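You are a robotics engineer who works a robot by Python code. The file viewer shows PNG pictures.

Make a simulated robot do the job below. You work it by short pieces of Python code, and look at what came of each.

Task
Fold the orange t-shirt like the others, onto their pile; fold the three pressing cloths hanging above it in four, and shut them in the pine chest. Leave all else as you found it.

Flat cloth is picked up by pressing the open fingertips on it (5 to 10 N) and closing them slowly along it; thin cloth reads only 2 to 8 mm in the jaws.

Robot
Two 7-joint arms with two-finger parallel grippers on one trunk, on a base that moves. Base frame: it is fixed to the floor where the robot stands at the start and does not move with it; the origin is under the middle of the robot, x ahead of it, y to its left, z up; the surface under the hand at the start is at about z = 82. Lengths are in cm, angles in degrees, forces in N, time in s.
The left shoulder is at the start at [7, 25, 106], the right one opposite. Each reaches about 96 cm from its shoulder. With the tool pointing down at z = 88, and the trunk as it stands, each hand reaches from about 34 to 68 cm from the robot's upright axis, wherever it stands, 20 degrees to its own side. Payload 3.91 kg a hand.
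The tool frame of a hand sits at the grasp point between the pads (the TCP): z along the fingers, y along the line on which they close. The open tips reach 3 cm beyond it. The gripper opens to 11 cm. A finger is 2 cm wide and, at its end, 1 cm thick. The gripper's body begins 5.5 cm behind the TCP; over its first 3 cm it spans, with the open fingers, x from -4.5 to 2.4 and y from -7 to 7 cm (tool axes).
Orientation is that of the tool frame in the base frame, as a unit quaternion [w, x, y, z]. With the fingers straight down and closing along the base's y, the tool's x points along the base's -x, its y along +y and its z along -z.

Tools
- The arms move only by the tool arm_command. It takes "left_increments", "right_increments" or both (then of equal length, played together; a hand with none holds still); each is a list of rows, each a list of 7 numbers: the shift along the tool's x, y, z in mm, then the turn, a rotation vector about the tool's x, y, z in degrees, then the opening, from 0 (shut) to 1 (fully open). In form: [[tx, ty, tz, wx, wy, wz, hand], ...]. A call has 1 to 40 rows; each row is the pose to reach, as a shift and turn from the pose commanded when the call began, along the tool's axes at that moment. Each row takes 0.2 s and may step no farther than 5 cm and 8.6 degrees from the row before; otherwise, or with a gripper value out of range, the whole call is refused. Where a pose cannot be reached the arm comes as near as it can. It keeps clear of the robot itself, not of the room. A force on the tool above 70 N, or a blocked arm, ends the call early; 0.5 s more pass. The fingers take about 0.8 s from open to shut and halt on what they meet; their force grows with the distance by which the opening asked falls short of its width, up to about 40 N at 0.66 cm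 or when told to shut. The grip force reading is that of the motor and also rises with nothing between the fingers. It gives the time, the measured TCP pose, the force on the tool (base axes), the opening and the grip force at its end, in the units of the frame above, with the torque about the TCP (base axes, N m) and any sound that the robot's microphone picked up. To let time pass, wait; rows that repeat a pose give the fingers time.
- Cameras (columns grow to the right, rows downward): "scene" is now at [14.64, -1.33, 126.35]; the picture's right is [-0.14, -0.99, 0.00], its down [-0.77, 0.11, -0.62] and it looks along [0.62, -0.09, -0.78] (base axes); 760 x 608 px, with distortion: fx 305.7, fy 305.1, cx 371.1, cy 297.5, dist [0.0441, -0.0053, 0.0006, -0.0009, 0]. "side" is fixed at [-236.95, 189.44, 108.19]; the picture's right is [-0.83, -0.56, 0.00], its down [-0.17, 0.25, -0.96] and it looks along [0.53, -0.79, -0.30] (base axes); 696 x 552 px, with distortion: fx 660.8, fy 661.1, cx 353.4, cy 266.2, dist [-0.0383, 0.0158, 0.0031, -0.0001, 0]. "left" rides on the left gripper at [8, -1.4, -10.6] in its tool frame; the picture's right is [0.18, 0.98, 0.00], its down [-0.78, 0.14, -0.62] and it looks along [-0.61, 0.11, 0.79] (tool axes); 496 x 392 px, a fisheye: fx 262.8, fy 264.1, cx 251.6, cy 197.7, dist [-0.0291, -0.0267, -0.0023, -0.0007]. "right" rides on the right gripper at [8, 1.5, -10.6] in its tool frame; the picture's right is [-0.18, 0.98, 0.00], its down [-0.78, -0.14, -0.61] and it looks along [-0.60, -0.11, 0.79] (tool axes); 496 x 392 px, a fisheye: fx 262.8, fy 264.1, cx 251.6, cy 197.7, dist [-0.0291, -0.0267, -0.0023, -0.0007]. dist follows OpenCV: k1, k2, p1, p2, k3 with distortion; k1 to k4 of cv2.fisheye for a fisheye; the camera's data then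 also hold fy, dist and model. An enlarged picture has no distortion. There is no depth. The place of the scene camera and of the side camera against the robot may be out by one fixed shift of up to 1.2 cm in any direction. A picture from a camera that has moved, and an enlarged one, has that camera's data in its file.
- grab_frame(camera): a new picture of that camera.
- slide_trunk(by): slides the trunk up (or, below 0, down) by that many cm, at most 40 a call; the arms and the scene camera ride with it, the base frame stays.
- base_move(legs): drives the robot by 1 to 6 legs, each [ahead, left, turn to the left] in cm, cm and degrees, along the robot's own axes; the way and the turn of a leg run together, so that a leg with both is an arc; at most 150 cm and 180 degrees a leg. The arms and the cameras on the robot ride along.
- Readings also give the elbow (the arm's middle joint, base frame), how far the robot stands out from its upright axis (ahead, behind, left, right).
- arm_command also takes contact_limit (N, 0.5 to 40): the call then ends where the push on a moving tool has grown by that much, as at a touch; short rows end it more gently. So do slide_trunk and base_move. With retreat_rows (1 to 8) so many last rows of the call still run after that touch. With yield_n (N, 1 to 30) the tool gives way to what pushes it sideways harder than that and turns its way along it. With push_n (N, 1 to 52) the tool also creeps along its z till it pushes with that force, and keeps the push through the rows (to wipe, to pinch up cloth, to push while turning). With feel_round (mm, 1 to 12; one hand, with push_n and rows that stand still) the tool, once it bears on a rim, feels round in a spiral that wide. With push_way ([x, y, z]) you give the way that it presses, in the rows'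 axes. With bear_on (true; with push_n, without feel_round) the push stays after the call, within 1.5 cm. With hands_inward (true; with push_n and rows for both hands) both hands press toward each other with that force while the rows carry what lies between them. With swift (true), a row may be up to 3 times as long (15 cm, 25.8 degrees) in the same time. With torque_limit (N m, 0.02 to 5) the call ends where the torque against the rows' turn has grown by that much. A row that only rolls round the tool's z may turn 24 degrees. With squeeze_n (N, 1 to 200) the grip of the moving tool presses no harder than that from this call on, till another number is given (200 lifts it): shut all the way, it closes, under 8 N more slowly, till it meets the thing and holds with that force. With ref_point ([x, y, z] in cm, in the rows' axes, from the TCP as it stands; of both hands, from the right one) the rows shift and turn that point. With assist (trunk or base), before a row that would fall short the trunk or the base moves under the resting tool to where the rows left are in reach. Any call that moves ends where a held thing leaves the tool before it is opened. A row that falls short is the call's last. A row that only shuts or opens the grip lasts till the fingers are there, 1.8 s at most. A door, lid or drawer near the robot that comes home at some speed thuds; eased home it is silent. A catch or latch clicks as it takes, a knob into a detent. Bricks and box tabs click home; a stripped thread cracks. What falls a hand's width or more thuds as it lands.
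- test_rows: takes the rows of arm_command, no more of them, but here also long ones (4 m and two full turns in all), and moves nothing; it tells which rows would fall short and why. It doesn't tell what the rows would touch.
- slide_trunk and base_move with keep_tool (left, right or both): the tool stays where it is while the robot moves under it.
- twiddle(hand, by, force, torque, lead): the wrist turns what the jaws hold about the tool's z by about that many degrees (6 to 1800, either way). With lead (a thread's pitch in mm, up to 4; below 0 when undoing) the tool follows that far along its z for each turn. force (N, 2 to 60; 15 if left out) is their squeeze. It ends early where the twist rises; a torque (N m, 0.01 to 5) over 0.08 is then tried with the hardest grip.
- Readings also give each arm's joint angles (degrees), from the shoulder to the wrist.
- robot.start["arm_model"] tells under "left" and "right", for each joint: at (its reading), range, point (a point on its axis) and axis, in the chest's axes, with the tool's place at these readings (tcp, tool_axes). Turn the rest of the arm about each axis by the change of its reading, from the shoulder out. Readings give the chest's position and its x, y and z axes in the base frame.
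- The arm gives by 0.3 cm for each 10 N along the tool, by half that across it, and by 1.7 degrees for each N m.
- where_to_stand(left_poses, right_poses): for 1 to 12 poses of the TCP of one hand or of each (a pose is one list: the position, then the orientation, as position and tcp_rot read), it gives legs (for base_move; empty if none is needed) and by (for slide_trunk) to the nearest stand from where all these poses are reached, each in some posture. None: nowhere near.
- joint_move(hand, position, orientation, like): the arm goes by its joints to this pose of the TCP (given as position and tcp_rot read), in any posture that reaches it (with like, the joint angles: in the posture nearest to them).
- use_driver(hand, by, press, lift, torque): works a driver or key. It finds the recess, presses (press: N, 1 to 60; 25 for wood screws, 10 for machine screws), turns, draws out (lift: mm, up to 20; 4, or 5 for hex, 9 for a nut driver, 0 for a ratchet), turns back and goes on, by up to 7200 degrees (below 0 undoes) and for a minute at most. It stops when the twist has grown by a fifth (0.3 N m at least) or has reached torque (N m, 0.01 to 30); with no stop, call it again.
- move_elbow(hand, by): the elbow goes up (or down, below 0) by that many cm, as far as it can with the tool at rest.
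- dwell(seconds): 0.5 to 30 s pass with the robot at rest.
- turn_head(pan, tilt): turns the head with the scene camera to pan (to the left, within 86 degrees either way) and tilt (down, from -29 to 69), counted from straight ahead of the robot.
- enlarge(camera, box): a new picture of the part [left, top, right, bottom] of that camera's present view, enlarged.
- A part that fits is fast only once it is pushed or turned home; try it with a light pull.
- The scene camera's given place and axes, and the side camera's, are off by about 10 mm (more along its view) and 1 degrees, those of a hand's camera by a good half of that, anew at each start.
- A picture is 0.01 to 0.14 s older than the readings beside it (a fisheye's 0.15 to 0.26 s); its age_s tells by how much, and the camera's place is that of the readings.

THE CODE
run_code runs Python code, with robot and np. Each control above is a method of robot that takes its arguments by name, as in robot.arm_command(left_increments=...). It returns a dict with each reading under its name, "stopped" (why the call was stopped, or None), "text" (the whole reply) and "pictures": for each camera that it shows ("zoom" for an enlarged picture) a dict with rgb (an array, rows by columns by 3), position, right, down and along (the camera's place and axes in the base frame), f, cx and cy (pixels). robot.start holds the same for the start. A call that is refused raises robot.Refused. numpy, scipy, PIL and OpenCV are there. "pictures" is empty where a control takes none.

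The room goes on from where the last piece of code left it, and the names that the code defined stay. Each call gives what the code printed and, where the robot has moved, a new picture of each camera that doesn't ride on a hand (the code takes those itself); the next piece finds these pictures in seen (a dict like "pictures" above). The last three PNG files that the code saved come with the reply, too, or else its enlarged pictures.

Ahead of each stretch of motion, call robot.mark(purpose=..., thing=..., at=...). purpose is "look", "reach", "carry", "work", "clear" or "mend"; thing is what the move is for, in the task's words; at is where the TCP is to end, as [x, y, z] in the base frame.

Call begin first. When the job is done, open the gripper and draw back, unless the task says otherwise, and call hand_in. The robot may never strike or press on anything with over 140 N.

Request:
begin()

```text
The code runs in /workdir/runs/start0.
time_s: 0.0
left_position: [48.38, 12.25, 105.43]
left_tcp_rot: [-0.003, 0.0, 1.0, 0.002]
left_wrist_force: [0.0, 0.0, 0.0]
left_torque: [0.0, 0.0, 0.0]
left_opening: 10.99
left_finger_force: 0.0
left_joint angles: [113.6, 36.8, -89.1, 111.2, 113.4, -97.2, 76.0]
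left_elbow: [37.4, 47.31, 119.41]
right_position: [43.46, -25.01, 98.26]
right_tcp_rot: [-0.001, 0.001, 1.0, -0.001]
right_wrist_force: [0.0, 0.0, 0.0]
right_torque: [0.0, 0.0, 0.0]
right_opening: 10.99
right_finger_force: 0.1
right_joint angles: [104.1, 59.4, -85.9, 127.3, -74.4, 98.5, -110.6]
right_elbow: [28.39, -58.41, 111.51]
trunk travel left (down, up): [-49.5, 44.5]
robot x, y, heading: [-0.21, 0.02, 0.1]
stands out: [53.0, 29.0, 54.0, 65.0]
chest position: [0.36, -0.06, 105.94]
chest axes: [[1.0, 0.0, -0.0035], [0.0, 1.0, 0.0005], [0.0035, -0.0005, 1.0]]
head pan, tilt: [-7.8, 51.2]
at 0 s; pictures: scene, side
```

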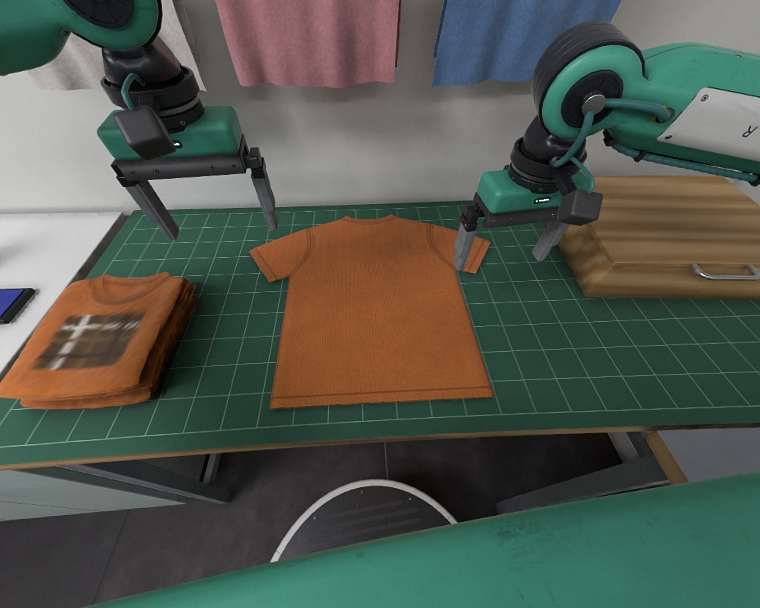

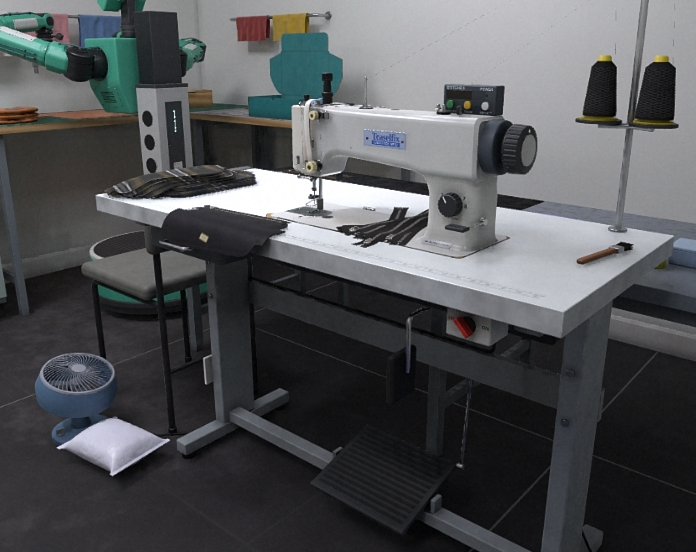

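```python
import numpy as np, cv2, json
from PIL import Image
print(robot.start.keys())
print({k:(v if k!='rgb' else v.shape) for k,v in robot.start['pictures']['scene'].items()})
print(json.dumps(robot.start['arm_model'],default=lambda x: np.asarray(x).tolist()))
r=robot.enlarge(camera='scene',box=[0,240,230,424]); Image.fromarray(r['pictures']['zoom']['rgb']).save('a.png')
print({k:(v if k!='rgb' else v.shape) for k,v in r['pictures']['zoom'].items()})
r=robot.enlarge(camera='scene',box=[230,190,520,422]); Image.fromarray(r['pictures']['zoom']['rgb']).save('b.png')
r=robot.enlarge(camera='side',box=[0,0,350,200]); Image.fromarray(r['pictures']['zoom']['rgb']).save('c.png')
print([m for m in dir(robot) if not m.startswith('_')])
```

```text
dict_keys(['stopped', 'text', 'time_s', 'left_position', 'left_tcp_rot', 'left_wrist_force', 'left_torque', 'left_opening', 'left_finger_force', 'left_joint angles', 'left_elbow', 'right_position', 'right_tcp_rot', 'right_wrist_force', 'right_torque', 'right_opening', 'right_finger_force', 'right_joint angles', 'right_elbow', 'trunk travel left (down, up)', 'robot x, y, heading', 'stands out', 'chest position', 'chest axes', 'head pan, tilt', 'pictures', 'arm_model'])
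{'position': array([ 14.64,  -1.33, 126.35]), 'right': array([-0.1364, -0.9907,  0.    ]), 'down': array([-0.7746,  0.1067, -0.6234]), 'along': array([ 0.6176, -0.085 , -0.7819]), 'f': 305.7, 'cx': 371.1, 'cy': 297.5, 'fy': 305.1, 'dist': array([ 0.0441, -0.0053,  0.0006, -0.0009,  0.    ]), 'model': 'radial', 'age_s': 0.018, 'rgb': (608, 760, 3)}
{"left": {"at": [113.64, 36.77, -89.09, 111.18, 113.36, -97.21, 75.98], "range": [[-66.0, 170.0], [-23.0, 147.0], [-147.0, 147.0], [2.0, 144.0], [-164.0, 164.0], [-115.0, 115.0], [-172.0, 172.0]], "point": [[6.63, 17.49, 0.05], [6.63, 25.05, 0.04], [15.42, 32.24, 3.93], [37.02, 47.41, 13.5], [41.61, 36.54, 15.74], [47.64, 12.31, 18.83], [47.65, 12.33, 13.33]], "axis": [[0.0, -1.0, 0.0005], [-0.4042, 0.0005, 0.9147], [-0.7327, -0.5988, -0.3235], [0.4129, -0.0133, -0.9107], [-0.2397, 0.9631, -0.1227], [-0.9704, -0.2417, -0.0011], [-0.0004, -0.0031, 1.0]], "slides": [false, false, false, false, false, false, false], "tcp": [47.65, 12.37, -0.17], "tool_axes": [[-1.0, 0.0006, -0.0004], [0.0006, 1.0, 0.0031], [0.0004, 0.0031, -1.0]]}, "right": {"at": [104.12, 59.38, -85.93, 127.28, -74.42, 98.48, -110.55], "range": [[-66.0, 170.0], [-23.0, 147.0], [-147.0, 147.0], [2.0, 144.0], [-164.0, 164.0], [-115.0, 115.0], [-172.0, 172.0]], "point": [[6.63, -17.39, 0.07], [6.63, -24.95, 0.07], [12.55, -35.27, 1.59], [28.0, -58.35, 5.69], [33.9, -48.14, 7.97], [42.68, -24.86, 11.66], [42.7, -24.87, 6.16]], "axis": [[0.0, -1.0, 0.0005], [0.2474, -0.0005, -0.9689], [0.4935, -0.8605, 0.1264], [-0.3059, -0.0356, 0.9514], [0.3489, 0.9256, 0.1469], [-0.9354, 0.3534, -0.0053], [0.0047, -0.0025, -1.0]], "slides": [false, false, false, false, false, false, false], "tcp": [42.77, -24.9, -7.34], "tool_axes": [[-1.0, 0.0025, -0.0047], [0.0025, 1.0, -0.0025],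 [0.0047, -0.0025, -1.0]]}}
{'position': array([ 14.64,  -1.33, 126.35]), 'right': array([-0.1364, -0.9907,  0.    ]), 'down': array([-0.7746,  0.1067, -0.6234]), 'along': array([ 0.6176, -0.085 , -0.7819]), 'f': 1021.4, 'cx': 1200.5, 'cy': 190.3, 'age_s': 0.018, 'rgb': (607, 760, 3)}
['Refused', 'start']
at 0 s; pictures: a.png, b.png, c.png
```

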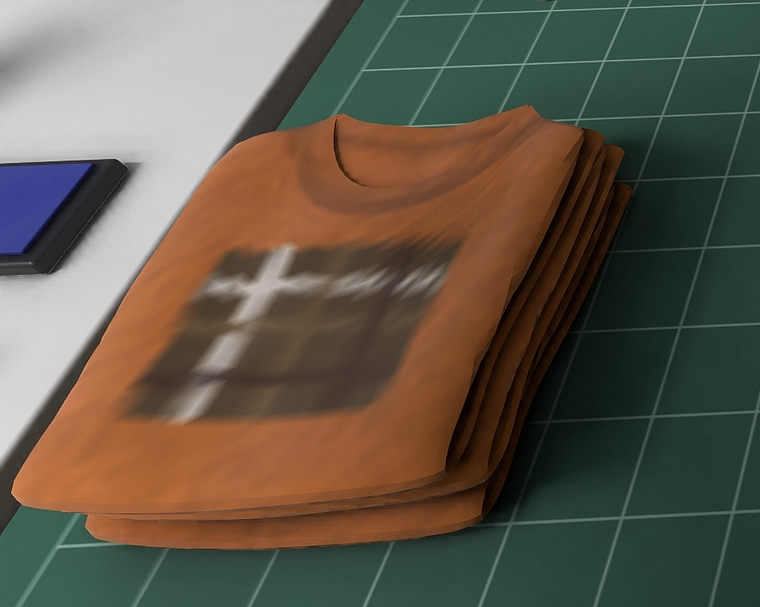

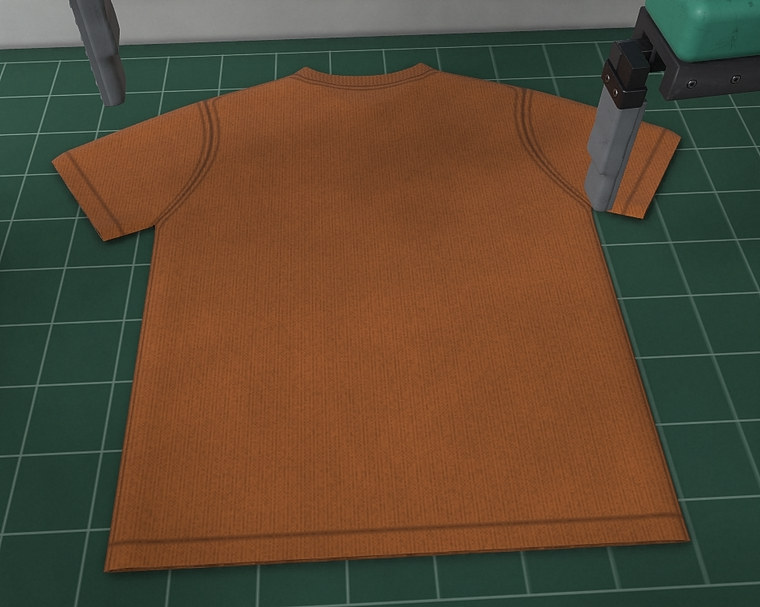

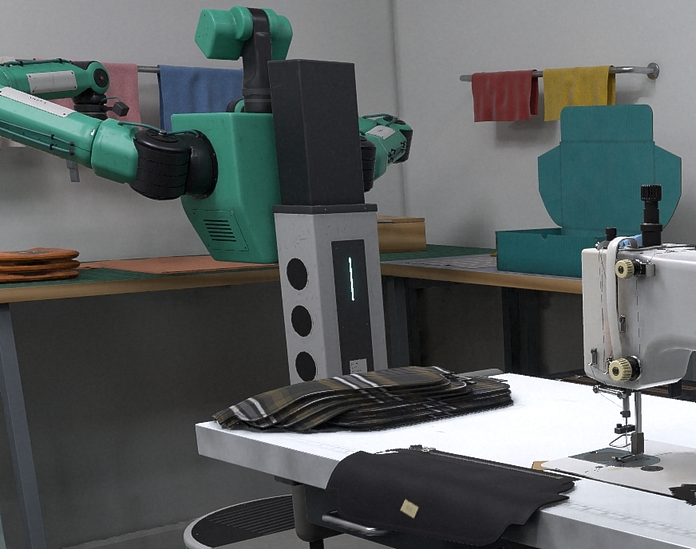

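```python
from scipy.spatial.transform import Rotation as R
def save(p,name): Image.fromarray(p['rgb']).save(name)
def ray(p,u,v):
    fx=p['f']; fy=p.get('fy',fx)
    K=np.array([[fx,0,p['cx']],[0,fy,p['cy']],[0,0,1.]])
    pt=np.array([[[u,v]]],float)
    if p.get('dist') is None: x,y=(u-p['cx'])/fx,(v-p['cy'])/fy
    elif p['model']=='radial': x,y=cv2.undistortPointsIter(pt,K,np.array(p['dist']),None,None,(3,50,1e-9))[0,0]
    else: x,y=cv2.fisheye.undistortPoints(pt,K,np.array(p['dist']))[0,0]
    d=x*np.array(p['right'])+y*np.array(p['down'])+np.array(p['along'])
    return np.array(p['position'],float),d/np.linalg.norm(d)
def onp(p,u,v,val,ax=2):
    o,d=ray(p,u,v); return o+d*(val-o[ax])/d[ax]
def proj(p,X):
    X=np.atleast_2d(np.array(X,float))-np.array(p['position'])
    c=np.stack([X@np.array(p['right']),X@np.array(p['down']),X@np.array(p['along'])],1)
    fx=p['f']; fy=p.get('fy',fx)
    K=np.array([[fx,0,p['cx']],[0,fy,p['cy']],[0,0,1.]])
    if p.get('dist') is None: return np.stack([c[:,0]/c[:,2]*fx+p['cx'],c[:,1]/c[:,2]*fy+p['cy']],1)
    if p['model']=='radial': return cv2.projectPoints(c,np.zeros(3),np.zeros(3),K,np.array(p['dist']))[0][:,0]
    return cv2.fisheye.projectPoints(c[None],np.zeros(3),np.zeros(3),K,np.array(p['dist']))[0][0]
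def tri(*obs):
    A=np.zeros((3,3));b=np.zeros(3);rs=[]
    for p,u,v in obs:
        o,d=ray(p,u,v);M=np.eye(3)-np.outer(d,d);A+=M;b+=M@o;rs.append((o,M))
    X=np.linalg.solve(A,b)
    return X,[round(float(np.linalg.norm(M@(X-o))),2) for o,M in rs]
def grab(c): return robot.grab_frame(camera=c)['pictures'][c]
def zoom(c,box,name=None):
    p=robot.enlarge(camera=c,box=box)['pictures']['zoom']
    if name: save(p,name)
    return p
np.set_printoptions(precision=2,suppress=True)
S0=grab('scene'); L0=grab('left'); R0=grab('right'); D0=grab('side')
Zp=zoom('scene',[0,240,230,424]); Zs=zoom('scene',[230,190,520,422])
save(L0,'l.png'); save(R0,'r.png')
robot.mark(purpose='look',thing='pressing cloths',at=[48.4,12.3,105.4])
r=robot.turn_head(pan=0,tilt=15)
print(r['text'])
S1=grab('scene')
```

```text
time_s: 1.4
left_position: [48.4, 12.21, 105.46]
left_tcp_rot: [-0.003, 0.0, 1.0, 0.003]
left_wrist_force: [0.1, -0.1, 0.1]
left_torque: [0.01, 0.01, 0.0]
left_opening: 10.99
left_finger_force: 0.0
left_joint angles: [113.6, 36.7, -89.1, 111.1, 113.4, -97.3, 76.0]
left_elbow: [37.51, 47.31, 119.4]
right_position: [43.47, -25.05, 98.27]
right_tcp_rot: [-0.002, 0.001, 1.0, -0.001]
right_wrist_force: [-0.1, 0.2, -0.2]
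right_torque: [-0.03, -0.01, 0.0]
right_opening: 10.99
right_finger_force: 0.0
right_joint angles: [104.1, 59.4, -85.9, 127.2, -74.4, 98.5, -110.6]
right_elbow: [28.39, -58.41, 111.51]
trunk travel left (down, up): [-49.5, 44.5]
robot x, y, heading: [-0.21, 0.02, 0.1]
stands out: [53.0, 29.0, 54.0, 65.0]
chest position: [0.36, -0.06, 105.94]
chest axes: [[1.0, 0.0, -0.0035], [0.0, 1.0, 0.0005], [0.0035, -0.0005, 1.0]]
head pan, tilt: [0.0, 15.0]
at 1 s; pictures: scene, side, l.png, r.png
```

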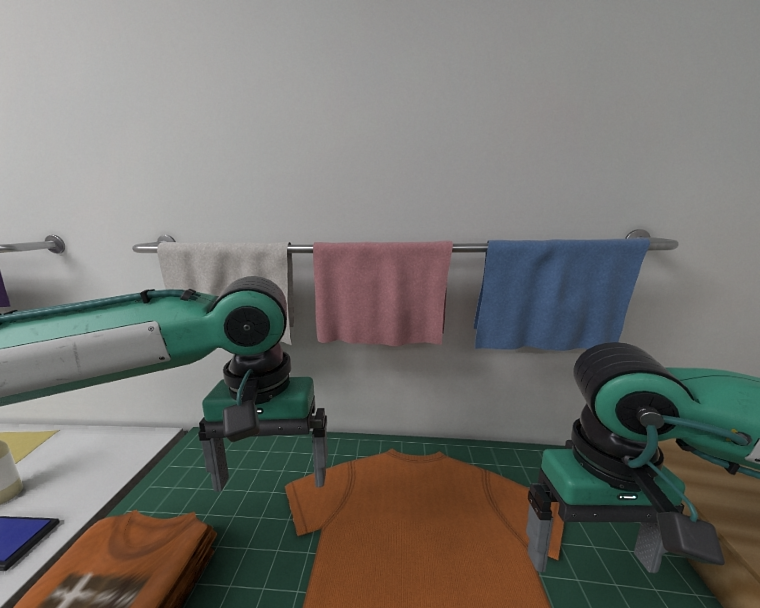

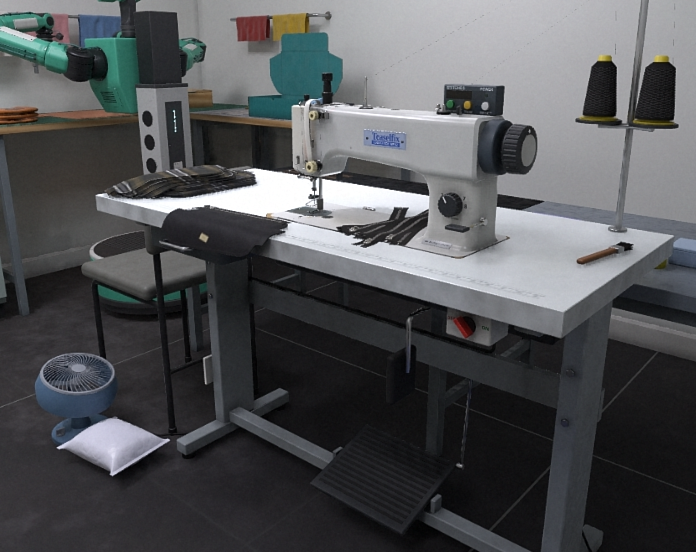

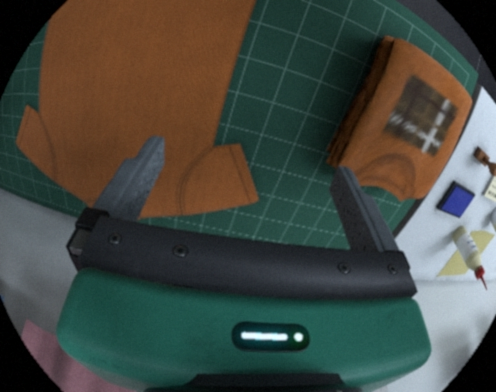

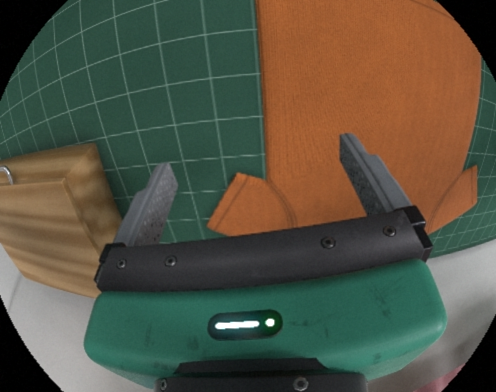

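```python
Zc1=zoom('scene',[120,200,400,424],'a.png'); Zc2=zoom('scene',[420,190,700,414],'b.png')
print({k:(v if k!='rgb' else v.shape) for k,v in S1.items()})
robot.mark(purpose='look',thing='pine chest',at=[43.5,-25,98.3])
r=robot.turn_head(pan=-40,tilt=40)
S2=grab('scene')
print({k:(v if k!='rgb' else v.shape) for k,v in S2.items()})
```

```text
{'position': array([ 17.43,  -0.07, 133.28]), 'right': array([-0., -1., -0.]), 'down': array([-0.26,  0.  , -0.96]), 'along': array([ 0.96, -0.  , -0.26]), 'f': 305.7, 'cx': 371.1, 'cy': 297.5, 'fy': 305.1, 'dist': array([ 0.04, -0.01,  0.  , -0.  ,  0.  ]), 'model': 'radial', 'age_s': 0.045, 'rgb': (608, 760, 3)}
{'position': array([ 13.55,  -6.86, 128.29]), 'right': array([-0.64, -0.77,  0.  ]), 'down': array([-0.5 ,  0.41, -0.76]), 'along': array([ 0.58, -0.49, -0.65]), 'f': 305.7, 'cx': 371.1, 'cy': 297.5, 'fy': 305.1, 'dist': array([ 0.04, -0.01,  0.  , -0.  ,  0.  ]), 'model': 'radial', 'age_s': 0.022, 'rgb': (608, 760, 3)}
at 3 s; pictures: scene, side, a.png, b.png
```

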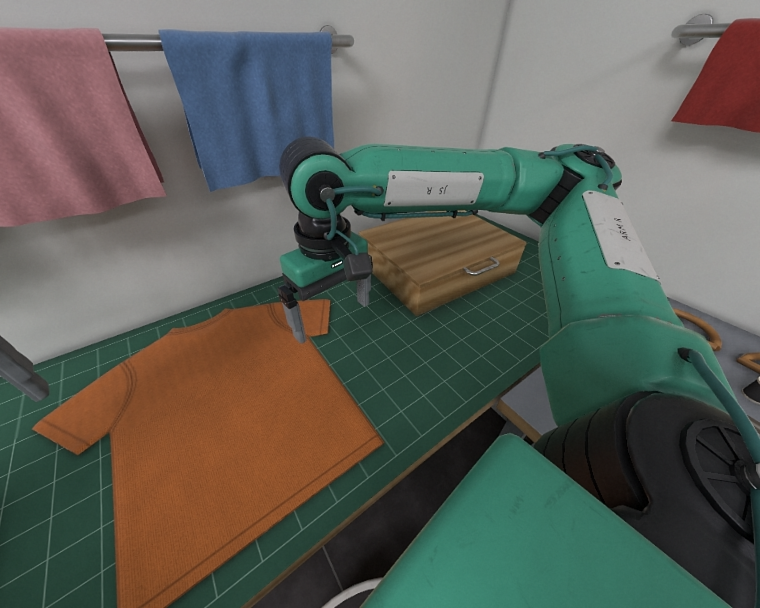

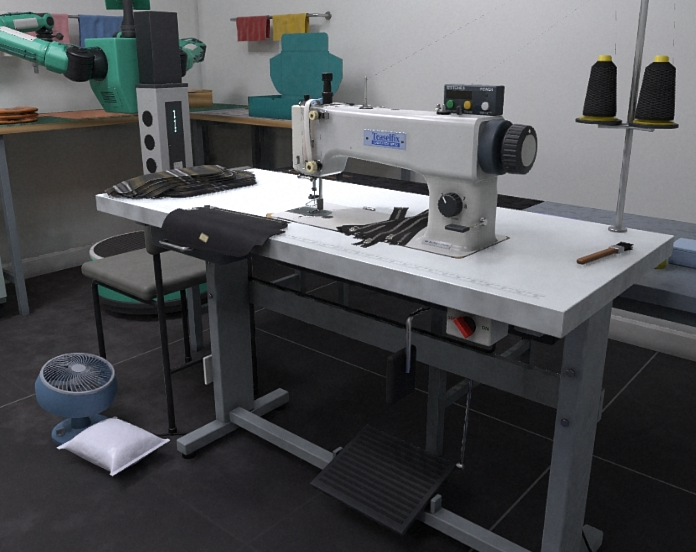

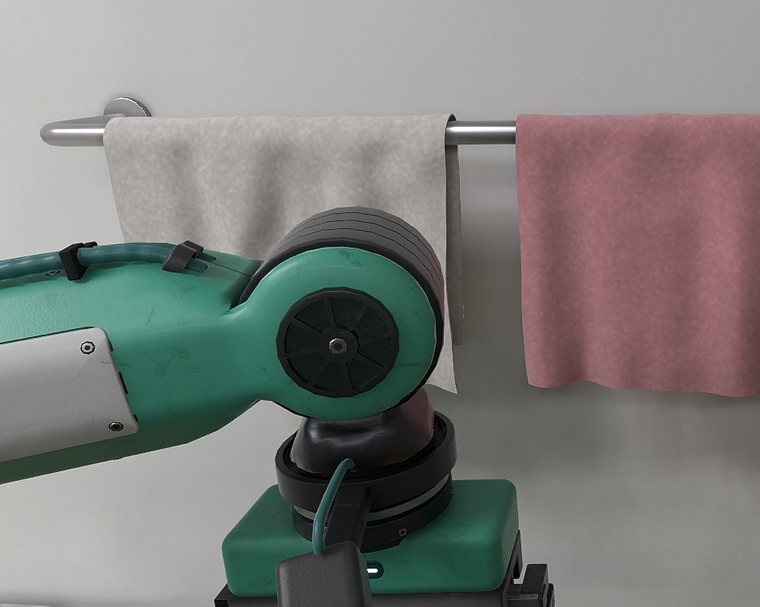

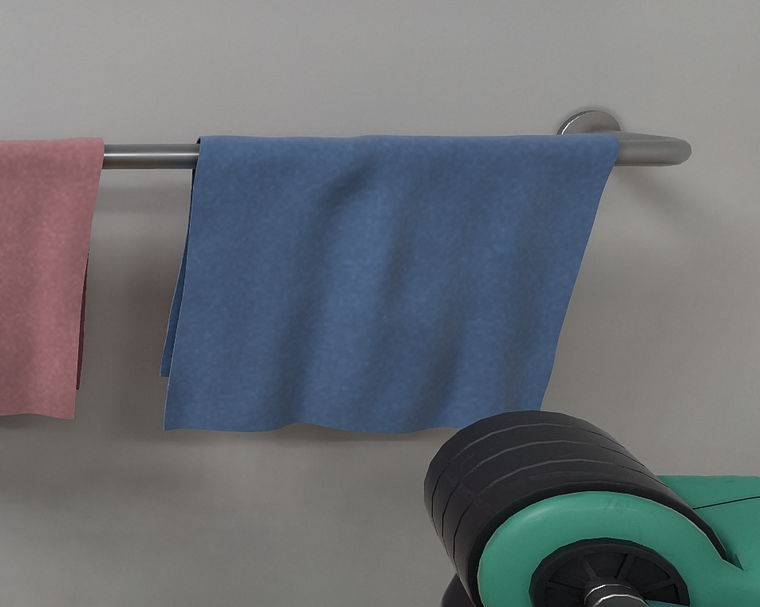

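```python
Zk=zoom('scene',[345,195,545,355],'a.png')
Zb2=zoom('scene',[140,10,380,202],'b.png')
print('shirt')
print(tri((S0,270,408),(S2,117,608)) )
print(tri((S0,494,397),(S2,383,444),(S2,383,444)))
print(tri((S0,249,251),(S2,32,430),(S1,285,486),(L0,258,202)))
print(tri((S0,270,282),(S2,79,455),(S1,297,535),(L0,240,144)))
print(tri((S0,490,242),(S2,330,300),(R0,208,229),(L0,17,146)))
print(tri((S0,476,274),(S2,327,334),(R0,240,173),(L0,26,106)))
print('on plane 82')
for nm,u,v in [('hemL',105,572),('hemR',690,540),('pitL',157,226),('pitR',592,210),('slvL_lo',104,241),('slvL_hi',52,161),('slvR_lo',643,219),('slvR_hi',681,138),('shL',208,99),('shR',524,87),('nkL',305,67),('nkR',422,63)]:
    print(nm,onp(Zs,u,v,82))
print('table front',onp(S0,0,466,82),onp(S0,380,440,82),onp(S0,759,423,82))
print('table back',onp(S0,130,211,82),onp(S0,460,202,82))
print('cloth')
print('blue BL',tri((S1,476,348),(S2,211,191),(S0,432,86)))
print('pink BR',tri((S1,443,344),(S2,164,196),(S0,394,83)))
print('pink BL',tri((S1,317,342),(S0,241,86)))
print('blue TL',tri((S1,488,241),(S2,160,31)))
print('blue TR',tri((S1,648,239),(S2,331,33)))
print('pink TR',tri((S1,452,242),(S2,101,29)))
```

```text
shirt
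(array([30.93,  9.03, 86.61]), [1.21, 1.21])
(array([ 29.52, -22.76,  78.92]), [0.24, 0.12, 0.12])
(array([68.23, 17.8 , 79.55]), [0.64, 0.83, 0.48, 0.71])
(array([57.9 , 12.72, 80.06]), [0.46, 0.53, 0.5, 0.25])
(array([ 61.44, -34.47,  81.5 ]), [0.66, 0.09, 0.56, 0.27])
(array([ 52.26, -27.68,  82.25]), [0.48, 0.13, 0.47, 0.36])
on plane 82
hemL [31.47 10.99 82.  ]
hemR [ 28.8  -21.47  82.  ]
pitL [57.09  8.86 82.  ]
pitR [ 54.25 -23.87  82.  ]
slvL_lo [56.11 12.68 82.  ]
slvL_hi [65.4 17.4 82. ]
slvR_lo [ 52.82 -27.39  82.  ]
slvR_hi [ 61.15 -33.65  82.  ]
shL [71.52  4.9  82.  ]
shR [ 69.4  -22.53  82.  ]
nkL [74.85 -3.78 82.  ]
nkR [ 74.   -14.29  82.  ]
table front [29.49 42.95 82.  ] [25.23 -4.   82.  ] [ 21.23 -54.85  82.  ]
table back [82.73 45.59 82.  ] [ 76.41 -31.84  82.  ]
cloth
blue BL (array([ 72.07, -19.84, 107.93]), [0.6, 0.37, 0.42])
pink BR (array([ 70.04, -12.89, 109.44]), [0.77, 0.46, 0.34])
pink BL (array([ 74.28,  11.  , 108.48]), [0.28, 0.28])
blue TL (array([ 73.75, -21.07, 128.25]), [0.32, 0.32])
blue TR (array([ 71.55, -46.87, 128.5 ]), [0.38, 0.38])
pink TR (array([ 73.73, -14.65, 128.17]), [0.24, 0.24])
at 3 s; pictures: a.png, b.png
```

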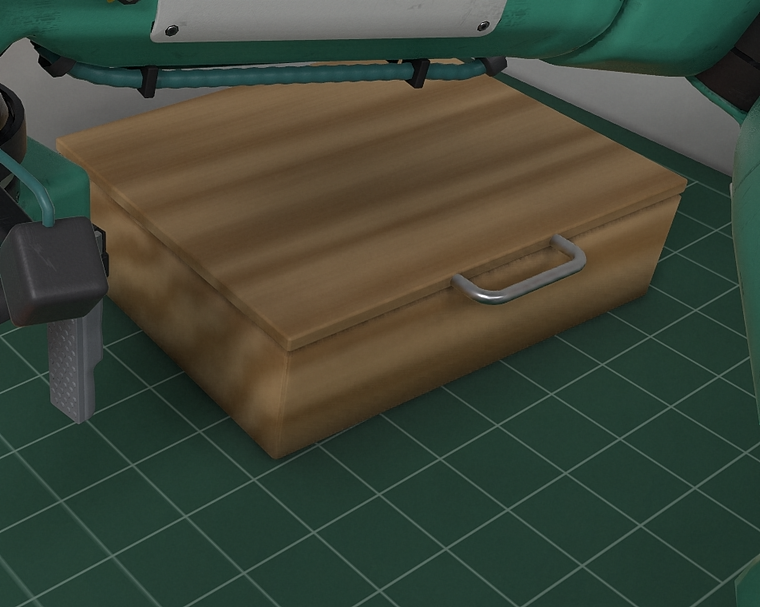

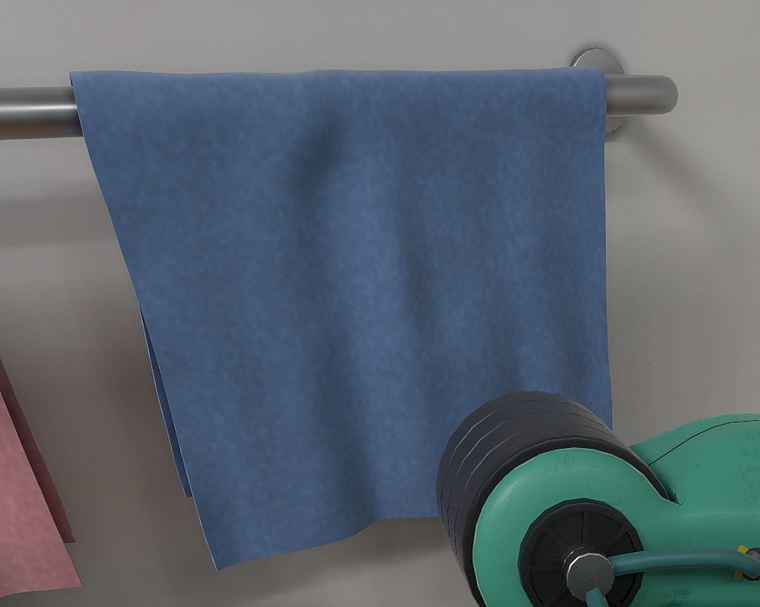

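```python
def rect(p,z,xr=(15,90),yr=(-60,55),s=8,grid=True):
    xs=np.arange(xr[1],xr[0],-1/s); ys=np.arange(yr[1],yr[0],-1/s)
    X,Y=np.meshgrid(xs,ys,indexing='ij')
    P=np.stack([X.ravel(),Y.ravel(),np.full(X.size,z)],1)
    uv=proj(p,P).astype(np.float32)
    dd=(P-p['position'])@p['along']; uv[dd<0.35*np.linalg.norm(P-p['position'],axis=1)]=-10
    im=cv2.remap(p['rgb'],uv[:,0].reshape(X.shape),uv[:,1].reshape(X.shape),cv2.INTER_CUBIC)
    im=np.ascontiguousarray(im)
    if grid:
        for x in range(int(np.ceil(xr[0]/5)*5),int(xr[1])+1,5):
            for y in range(int(np.ceil(yr[0]/5)*5),int(yr[1])+1,5):
                c=(int(round((yr[1]-y)*s)),int(round((xr[1]-x)*s)))
                cv2.drawMarker(im,c,(255,255,0),cv2.MARKER_CROSS,7 if (x%10==0 and y%10==0) else 3,1)
            if x%10==0: cv2.putText(im,str(x),(2,int((xr[1]-x)*s)+4),0,0.45,(255,255,0),1)
        for y in range(int(np.ceil(yr[0]/10)*10),int(yr[1])+1,10): cv2.putText(im,str(y),(int((yr[1]-y)*s)-10,12),0,0.45,(255,255,0),1)
    return im
def sv(im,n): Image.fromarray(im).save(n)
sv(rect(S0,82),'a.png'); sv(rect(L0,82),'b.png'); sv(rect(R0,82),'c.png')
```

```text
at 3 s; pictures: a.png, b.png, c.png
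```

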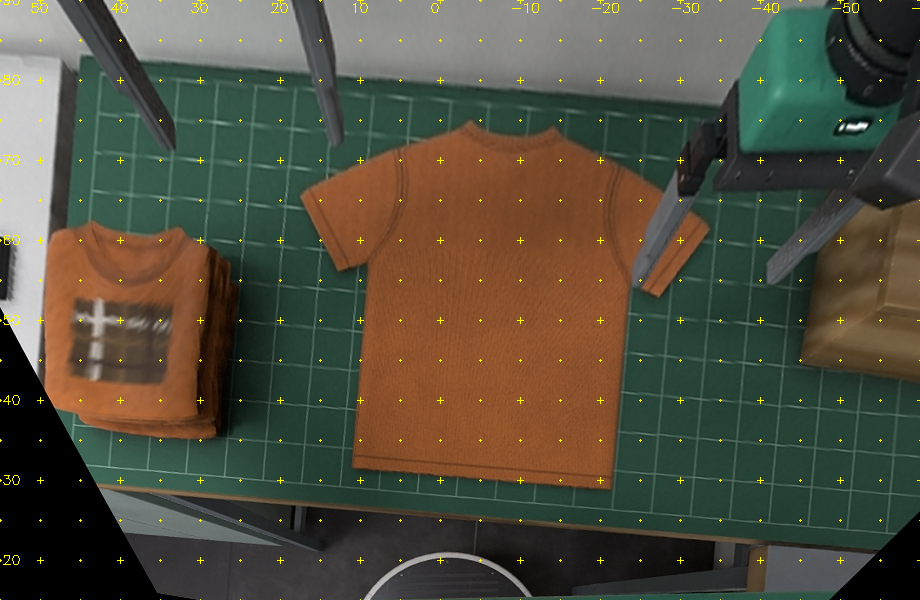

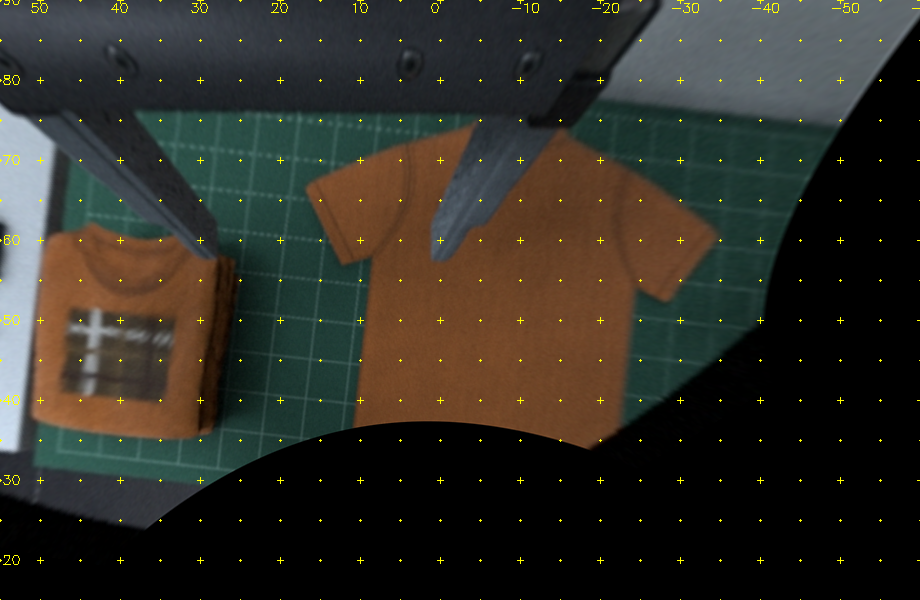

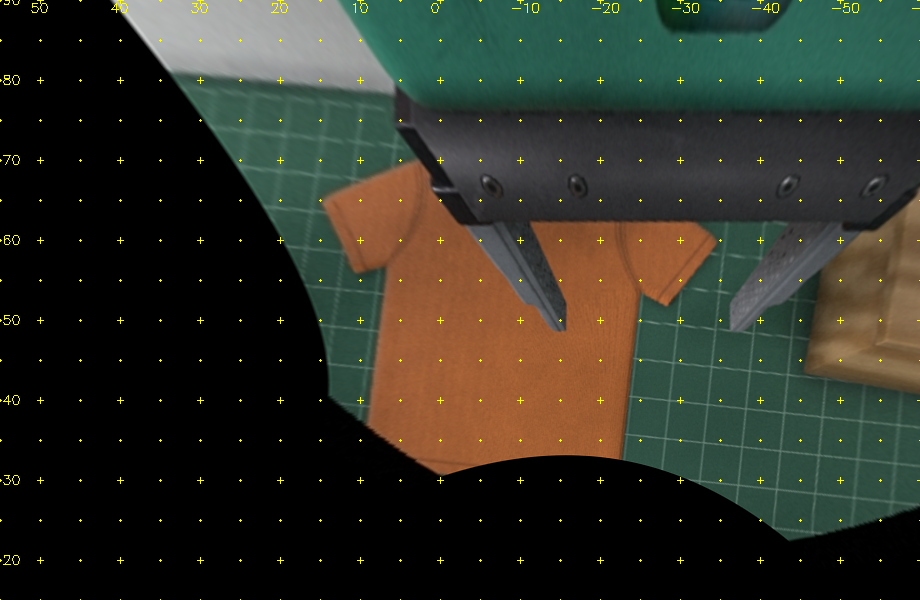

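```python
from scipy.optimize import least_squares
from scipy.ndimage import map_coordinates, gaussian_filter
def adj(p,x):
    q=dict(p); M=np.stack([p['right'],p['down'],p['along']],1)
    U,_,Vt=np.linalg.svd(M); M=U@Vt
    M2=M@R.from_rotvec(np.radians(x[3:6])).as_matrix()
    q['position']=np.array(p['position'])+M@np.array(x[:3]); q['right'],q['down'],q['along']=M2.T
    return q
def T2B(T,a,b):
    th=np.radians(T[3]); a=np.asarray(a,float); b=np.asarray(b,float)
    return np.stack([T[0]+a*np.cos(th)-b*np.sin(th),T[1]+a*np.sin(th)+b*np.cos(th),T[2]+0*a],-1)
def crossings(p,T,ar=(-2,8),br=(-16,10),win=1.6):
    im=p['rgb'].astype(float); H,W=im.shape[:2]; out=[]
    g=np.arange(-2.2,2.201,0.1); A,B=np.meshgrid(g,g,indexing='ij')
    for i in range(ar[0],ar[1]+1):
        for j in range(br[0],br[1]+1):
            P=T2B(T,5*i+A.ravel(),5*j+B.ravel())
            if ((P[0]-p['position'])@p['along'])/np.linalg.norm(P[0]-p['position'])<0.55: continue
            uv=proj(p,P)
            if uv.min()<2 or uv[:,0].max()>W-3 or uv[:,1].max()>H-3: continue
            pt=np.stack([map_coordinates(im[...,c],[uv[:,1],uv[:,0]],order=1) for c in range(3)],-1).reshape(len(g),len(g),3)
            gr=(pt[...,1]>pt[...,0]+5)&(pt[...,1]<150)&(pt[...,1]>pt[...,2]-3)
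            if gr.mean()<0.985: continue
            I=pt[...,0]; res=[]
            for axx in (1,0):
                pr=np.median(I,axis=axx); pr=gaussian_filter(pr,1.0)-gaussian_filter(pr,6)
                m=np.abs(g)<=win; k=np.where(m)[0][np.argmax(pr[m])]
                if pr[k]<2.0 or abs(g[k])>=win-0.05: break
                dk=0.5*(pr[k-1]-pr[k+1])/(pr[k-1]-2*pr[k]+pr[k+1]); res.append(g[k]+0.1*dk)
            if len(res)==2:
                u=proj(p,T2B(T,5*i+res[0],5*j+res[1]))[0]; out.append((5*i,5*j,u[0],u[1]))
    return np.array(out)
# a grid crossing near (38.7,-30.5)?
im=rect(S0,82,xr=(20,60),yr=(-55,-15),s=18); sv(im,'a.png')
im=rect(S0,82,xr=(25,85),yr=(-5,50),s=14); sv(im,'b.png')
```

```text
at 3 s; pictures: a.png, b.png
```

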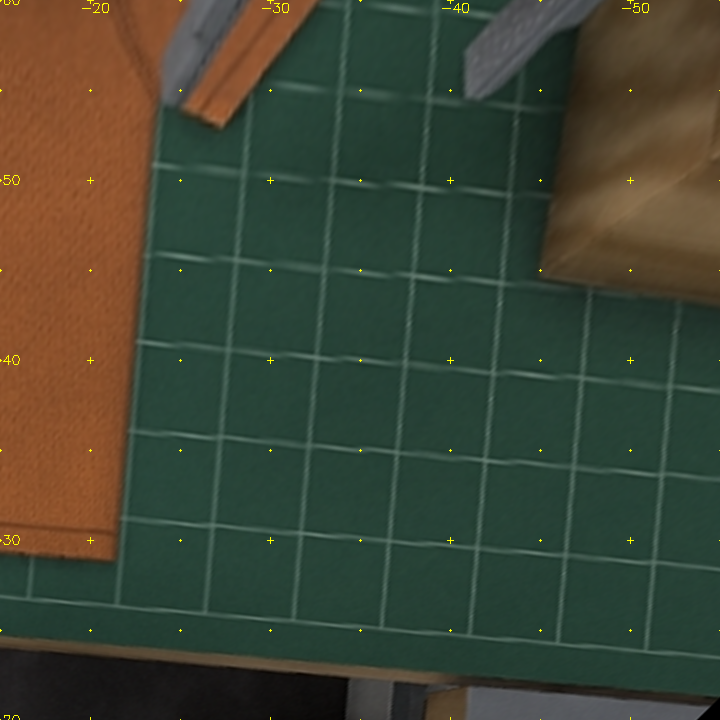

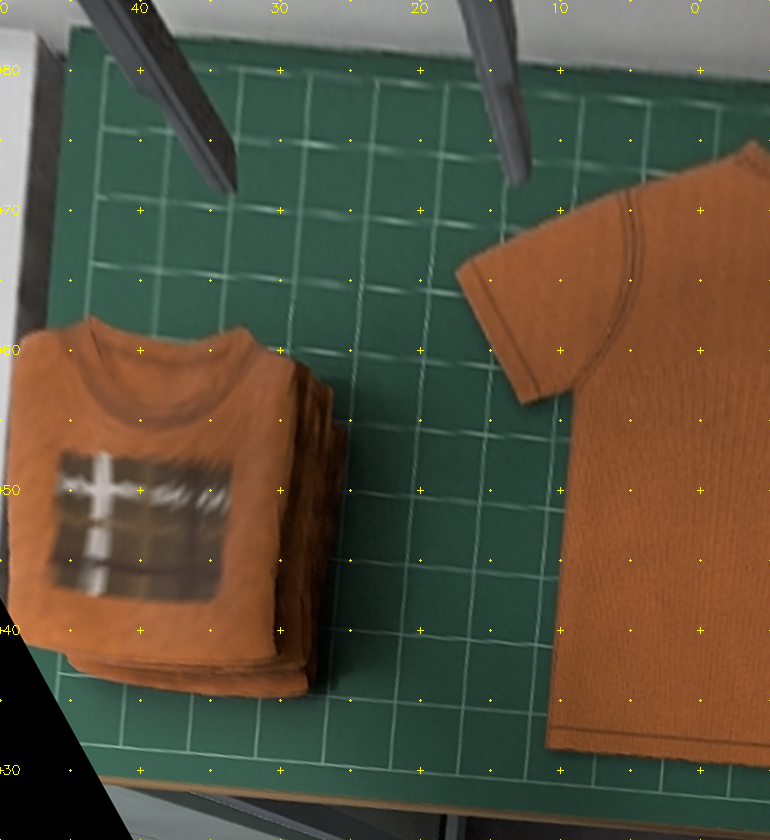

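```python
T=np.array([40.3,-33.0,81.2,-4.8])
pics={'S0':(S0,'scene'),'S1':(S1,'scene'),'S2':(S2,'scene'),'L0':(L0,'left'),'R0':(R0,'right')}
E={'scene':np.zeros(6),'left':np.zeros(6),'right':np.zeros(6)}
def solve(T,E,obs,zprior=(82,1.0),extra=None):
    def unpack(x): return x[:4],{'scene':x[4:10],'left':x[10:16],'right':x[16:22]}
    def f(x):
        T,E=unpack(x); r=[]
        for k,c in obs.items():
            if len(c)==0: continue
            p,cam=pics[k]; q=adj(p,E[cam])
            r.append(((proj(q,T2B(T,c[:,0],c[:,1]))-c[:,2:])/ (0.25*np.sqrt(len(c)))).ravel())
        r.append(E['scene']/np.array([.7,.7,1.0,.7,.7,.7])); r.append(E['left']/np.array([.4,.4,.5,.5,.5,.5])); r.append(E['right']/np.array([.4,.4,.5,.5,.5,.5]))
        r.append([(T[2]-zprior[0])/zprior[1]])
        if extra: r.append(extra(T,E))
        return np.concatenate(r)
    s=least_squares(f,np.concatenate([T,E['scene'],E['left'],E['right']]),loss='soft_l1',f_scale=1.0)
    return unpack(s.x)
for it in range(4):
    obs={k:crossings(adj(p,E[cam]),T) for k,(p,cam) in pics.items()}
    for rep in range(2):
        T,E=solve(T,E,obs)
        for k,c in obs.items():
            if len(c)==0: continue
            e=np.linalg.norm(proj(adj(pics[k][0],E[pics[k][1]]),T2B(T,c[:,0],c[:,1]))-c[:,2:],axis=1)
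            if it==3 and rep==1: print(k,len(c),np.median(e),e.max())
            obs[k]=c[e<max(1.5,3*np.median(e))]
    print(T,E)
```

```text
[ 39.45 -33.59  81.28  -6.05] {'scene': array([ 0.19, -0.03, -0.61, -0.35,  0.49,  1.06]), 'left': array([-0.05, -0.49, -0.06,  0.12,  0.14, -0.53]), 'right': array([ 0.14, -0.01, -0.54, -0.19,  0.13,  0.04])}
[ 39.45 -33.59  81.28  -6.06] {'scene': array([ 0.18, -0.04, -0.6 , -0.36,  0.5 ,  1.07]), 'left': array([-0.07, -0.47, -0.04,  0.13,  0.2 , -0.47]), 'right': array([ 0.02,  0.03, -0.64, -0.27,  0.33,  0.21])}
[ 39.45 -33.59  81.28  -6.06] {'scene': array([ 0.18, -0.05, -0.6 , -0.36,  0.5 ,  1.07]), 'left': array([-0.08, -0.46, -0.04,  0.13,  0.21, -0.47]), 'right': array([ 0.02, -0.03, -0.65, -0.38,  0.32,  0.2 ])}
S0 47 0.12394905819480417 0.7243889673181988
S1 13 0.23625875204779875 0.585456536469391
S2 54 0.10803123241504425 1.397035294275063
L0 9 0.17701623724271318 0.4684335335756059
R0 20 0.14699819553033935 0.6910730547705203
[ 39.45 -33.59  81.28  -6.06] {'scene': array([ 0.18, -0.05, -0.6 , -0.36,  0.5 ,  1.07]), 'left': array([-0.08, -0.46, -0.04,  0.12,  0.21, -0.47]), 'right': array([ 0.03, -0.03, -0.66, -0.4 ,  0.31,  0.19])}
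at 3 s; pictures: none, as the robot has not moved
```

```python
TH=T[3]; RW=R.from_euler('z',TH,degrees=True).as_matrix()   # W->base
def B(p): return np.asarray(p,float)@RW.T
def Wc(p): return np.asarray(p,float)@RW
def cw(p,cam):
    q=adj(p,E[cam])
    for k in ('position','right','down','along'): q[k]=Wc(q[k])
    return q
s0,s1,s2,l0,r0=cw(S0,'scene'),cw(S1,'scene'),cw(S2,'scene'),cw(L0,'left'),cw(R0,'right')
zs,zp,zk,zc1,zc2,zb2=[cw(p,'scene') for p in (Zs,Zp,Zk,Zc1,Zc2,Zb2)]
ZT=81.3
SH={}
for nm,u,v in [('hemL',105,572),('hemR',690,540),('pitL',157,226),('pitR',592,210),('slvL_lo',104,241),('slvL_hi',52,161),('slvR_lo',643,219),('slvR_hi',681,138),('shL',208,99),('shR',524,87),('nkL',305,67),('nkR',422,63)]:
    SH[nm]=onp(zs,u,v,ZT+0.3); print(nm,SH[nm])
print('table front',onp(s0,0,466,ZT),onp(s0,380,440,ZT),onp(s0,759,423,ZT))
print('table back',onp(s0,130,211,ZT),onp(s0,460,202,ZT))
print('pile neckL',tri((zp,338,115),(l0,415,198),(s1,134,511)))
print('pile neckR',tri((zp,529,105),(s1,195,513)))
print('pile FL',tri((zp,12,492),(l0,471,98)))
print('pile FR',tri((zp,445,475),(l0,395,38)))
print('pile bottom FR',onp(zp,482,522,ZT+0.5),'BR',onp(zp,633,190,ZT+0.5),'FL',onp(zp,88,535,ZT+0.5))
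print('chest bottom FL',onp(zk,277,459,ZT),'FR',onp(zk,645,295,ZT),onp(s0,585,297,ZT))
print('lid FL',tri((zk,289,341),(s0,613,263),(r0,66,179)))
print('blue BL',tri((s1,476,348),(s2,211,191),(s0,432,86)))
print('pink BR',tri((s1,443,344),(s2,164,196),(s0,394,83)))
print('blue TL',tri((zc2,201,136),(zb2,71,72)))
print('blue TR',tri((zc2,619,137),(zb2,603,70)))
print('pink TR',tri((s1,452,242),(s2,101,29)))
sv(rect(s0,ZT+0.3,xr=(20,85),yr=(-60,55),s=9),'a.png')
sv(rect(s0,86,xr=(25,65),yr=(20,60),s=18),'b.png')
sv(rect(l0,86,xr=(25,65),yr=(20,60),s=18),'c.png')
```

```text
hemL [30.1  14.27 81.6 ]
hemR [ 30.17 -18.87  81.6 ]
pitL [56.18 14.29 81.6 ]
pitR [ 55.99 -19.02  81.6 ]
slvL_lo [54.88 18.09 81.6 ]
slvL_hi [63.85 23.66 81.6 ]
slvR_lo [ 54.85 -22.69  81.6 ]
slvR_hi [ 63.69 -28.22  81.6 ]
shL [71.   11.51 81.6 ]
shR [ 71.06 -16.33  81.6 ]
nkL [75.03  3.03 81.6 ]
nkR [75.01 -7.64 81.6 ]
table front [25.43 47.08 81.3 ] [25.13 -1.52 81.3 ] [ 25.44 -53.49  81.3 ]
table back [79.46 54.15 81.3 ] [ 79.22 -25.21  81.3 ]
pile neckL (array([49.82, 40.41, 91.42]), [0.87, 1.11, 0.3])
pile neckR (array([53.09, 33.75, 87.39]), [0.06, 0.06])
pile FL (array([32.58, 47.03, 87.49]), [0.06, 0.06])
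pile FR (array([32.78, 30.74, 86.59]), [0.16, 0.16])
pile bottom FR [32.64 31.61 81.8 ] BR [51.55 30.38 81.8 ] FL [32.97 48.99 81.8 ]
chest bottom FL [ 48.13 -41.43  81.3 ] FR [ 45.67 -72.84  81.3 ] [ 48.13 -41.25  81.3 ]
lid FL (array([ 48.94, -41.88,  89.17]), [0.2, 0.15, 0.31])
blue BL (array([ 70.65, -12.53, 108.8 ]), [0.12, 0.03, 0.12])
pink BR (array([ 68.35,  -6.09, 110.24]), [0.3, 0.2, 0.17])
blue TL (array([ 71.66, -13.53, 128.46]), [0.02, 0.02])
blue TR (array([ 70.69, -37.38, 128.29]), [0.02, 0.02])
pink TR (array([ 71.98,  -7.54, 128.29]), [0.1, 0.1])
at 3 s; pictures: a.png, b.png, c.png
```

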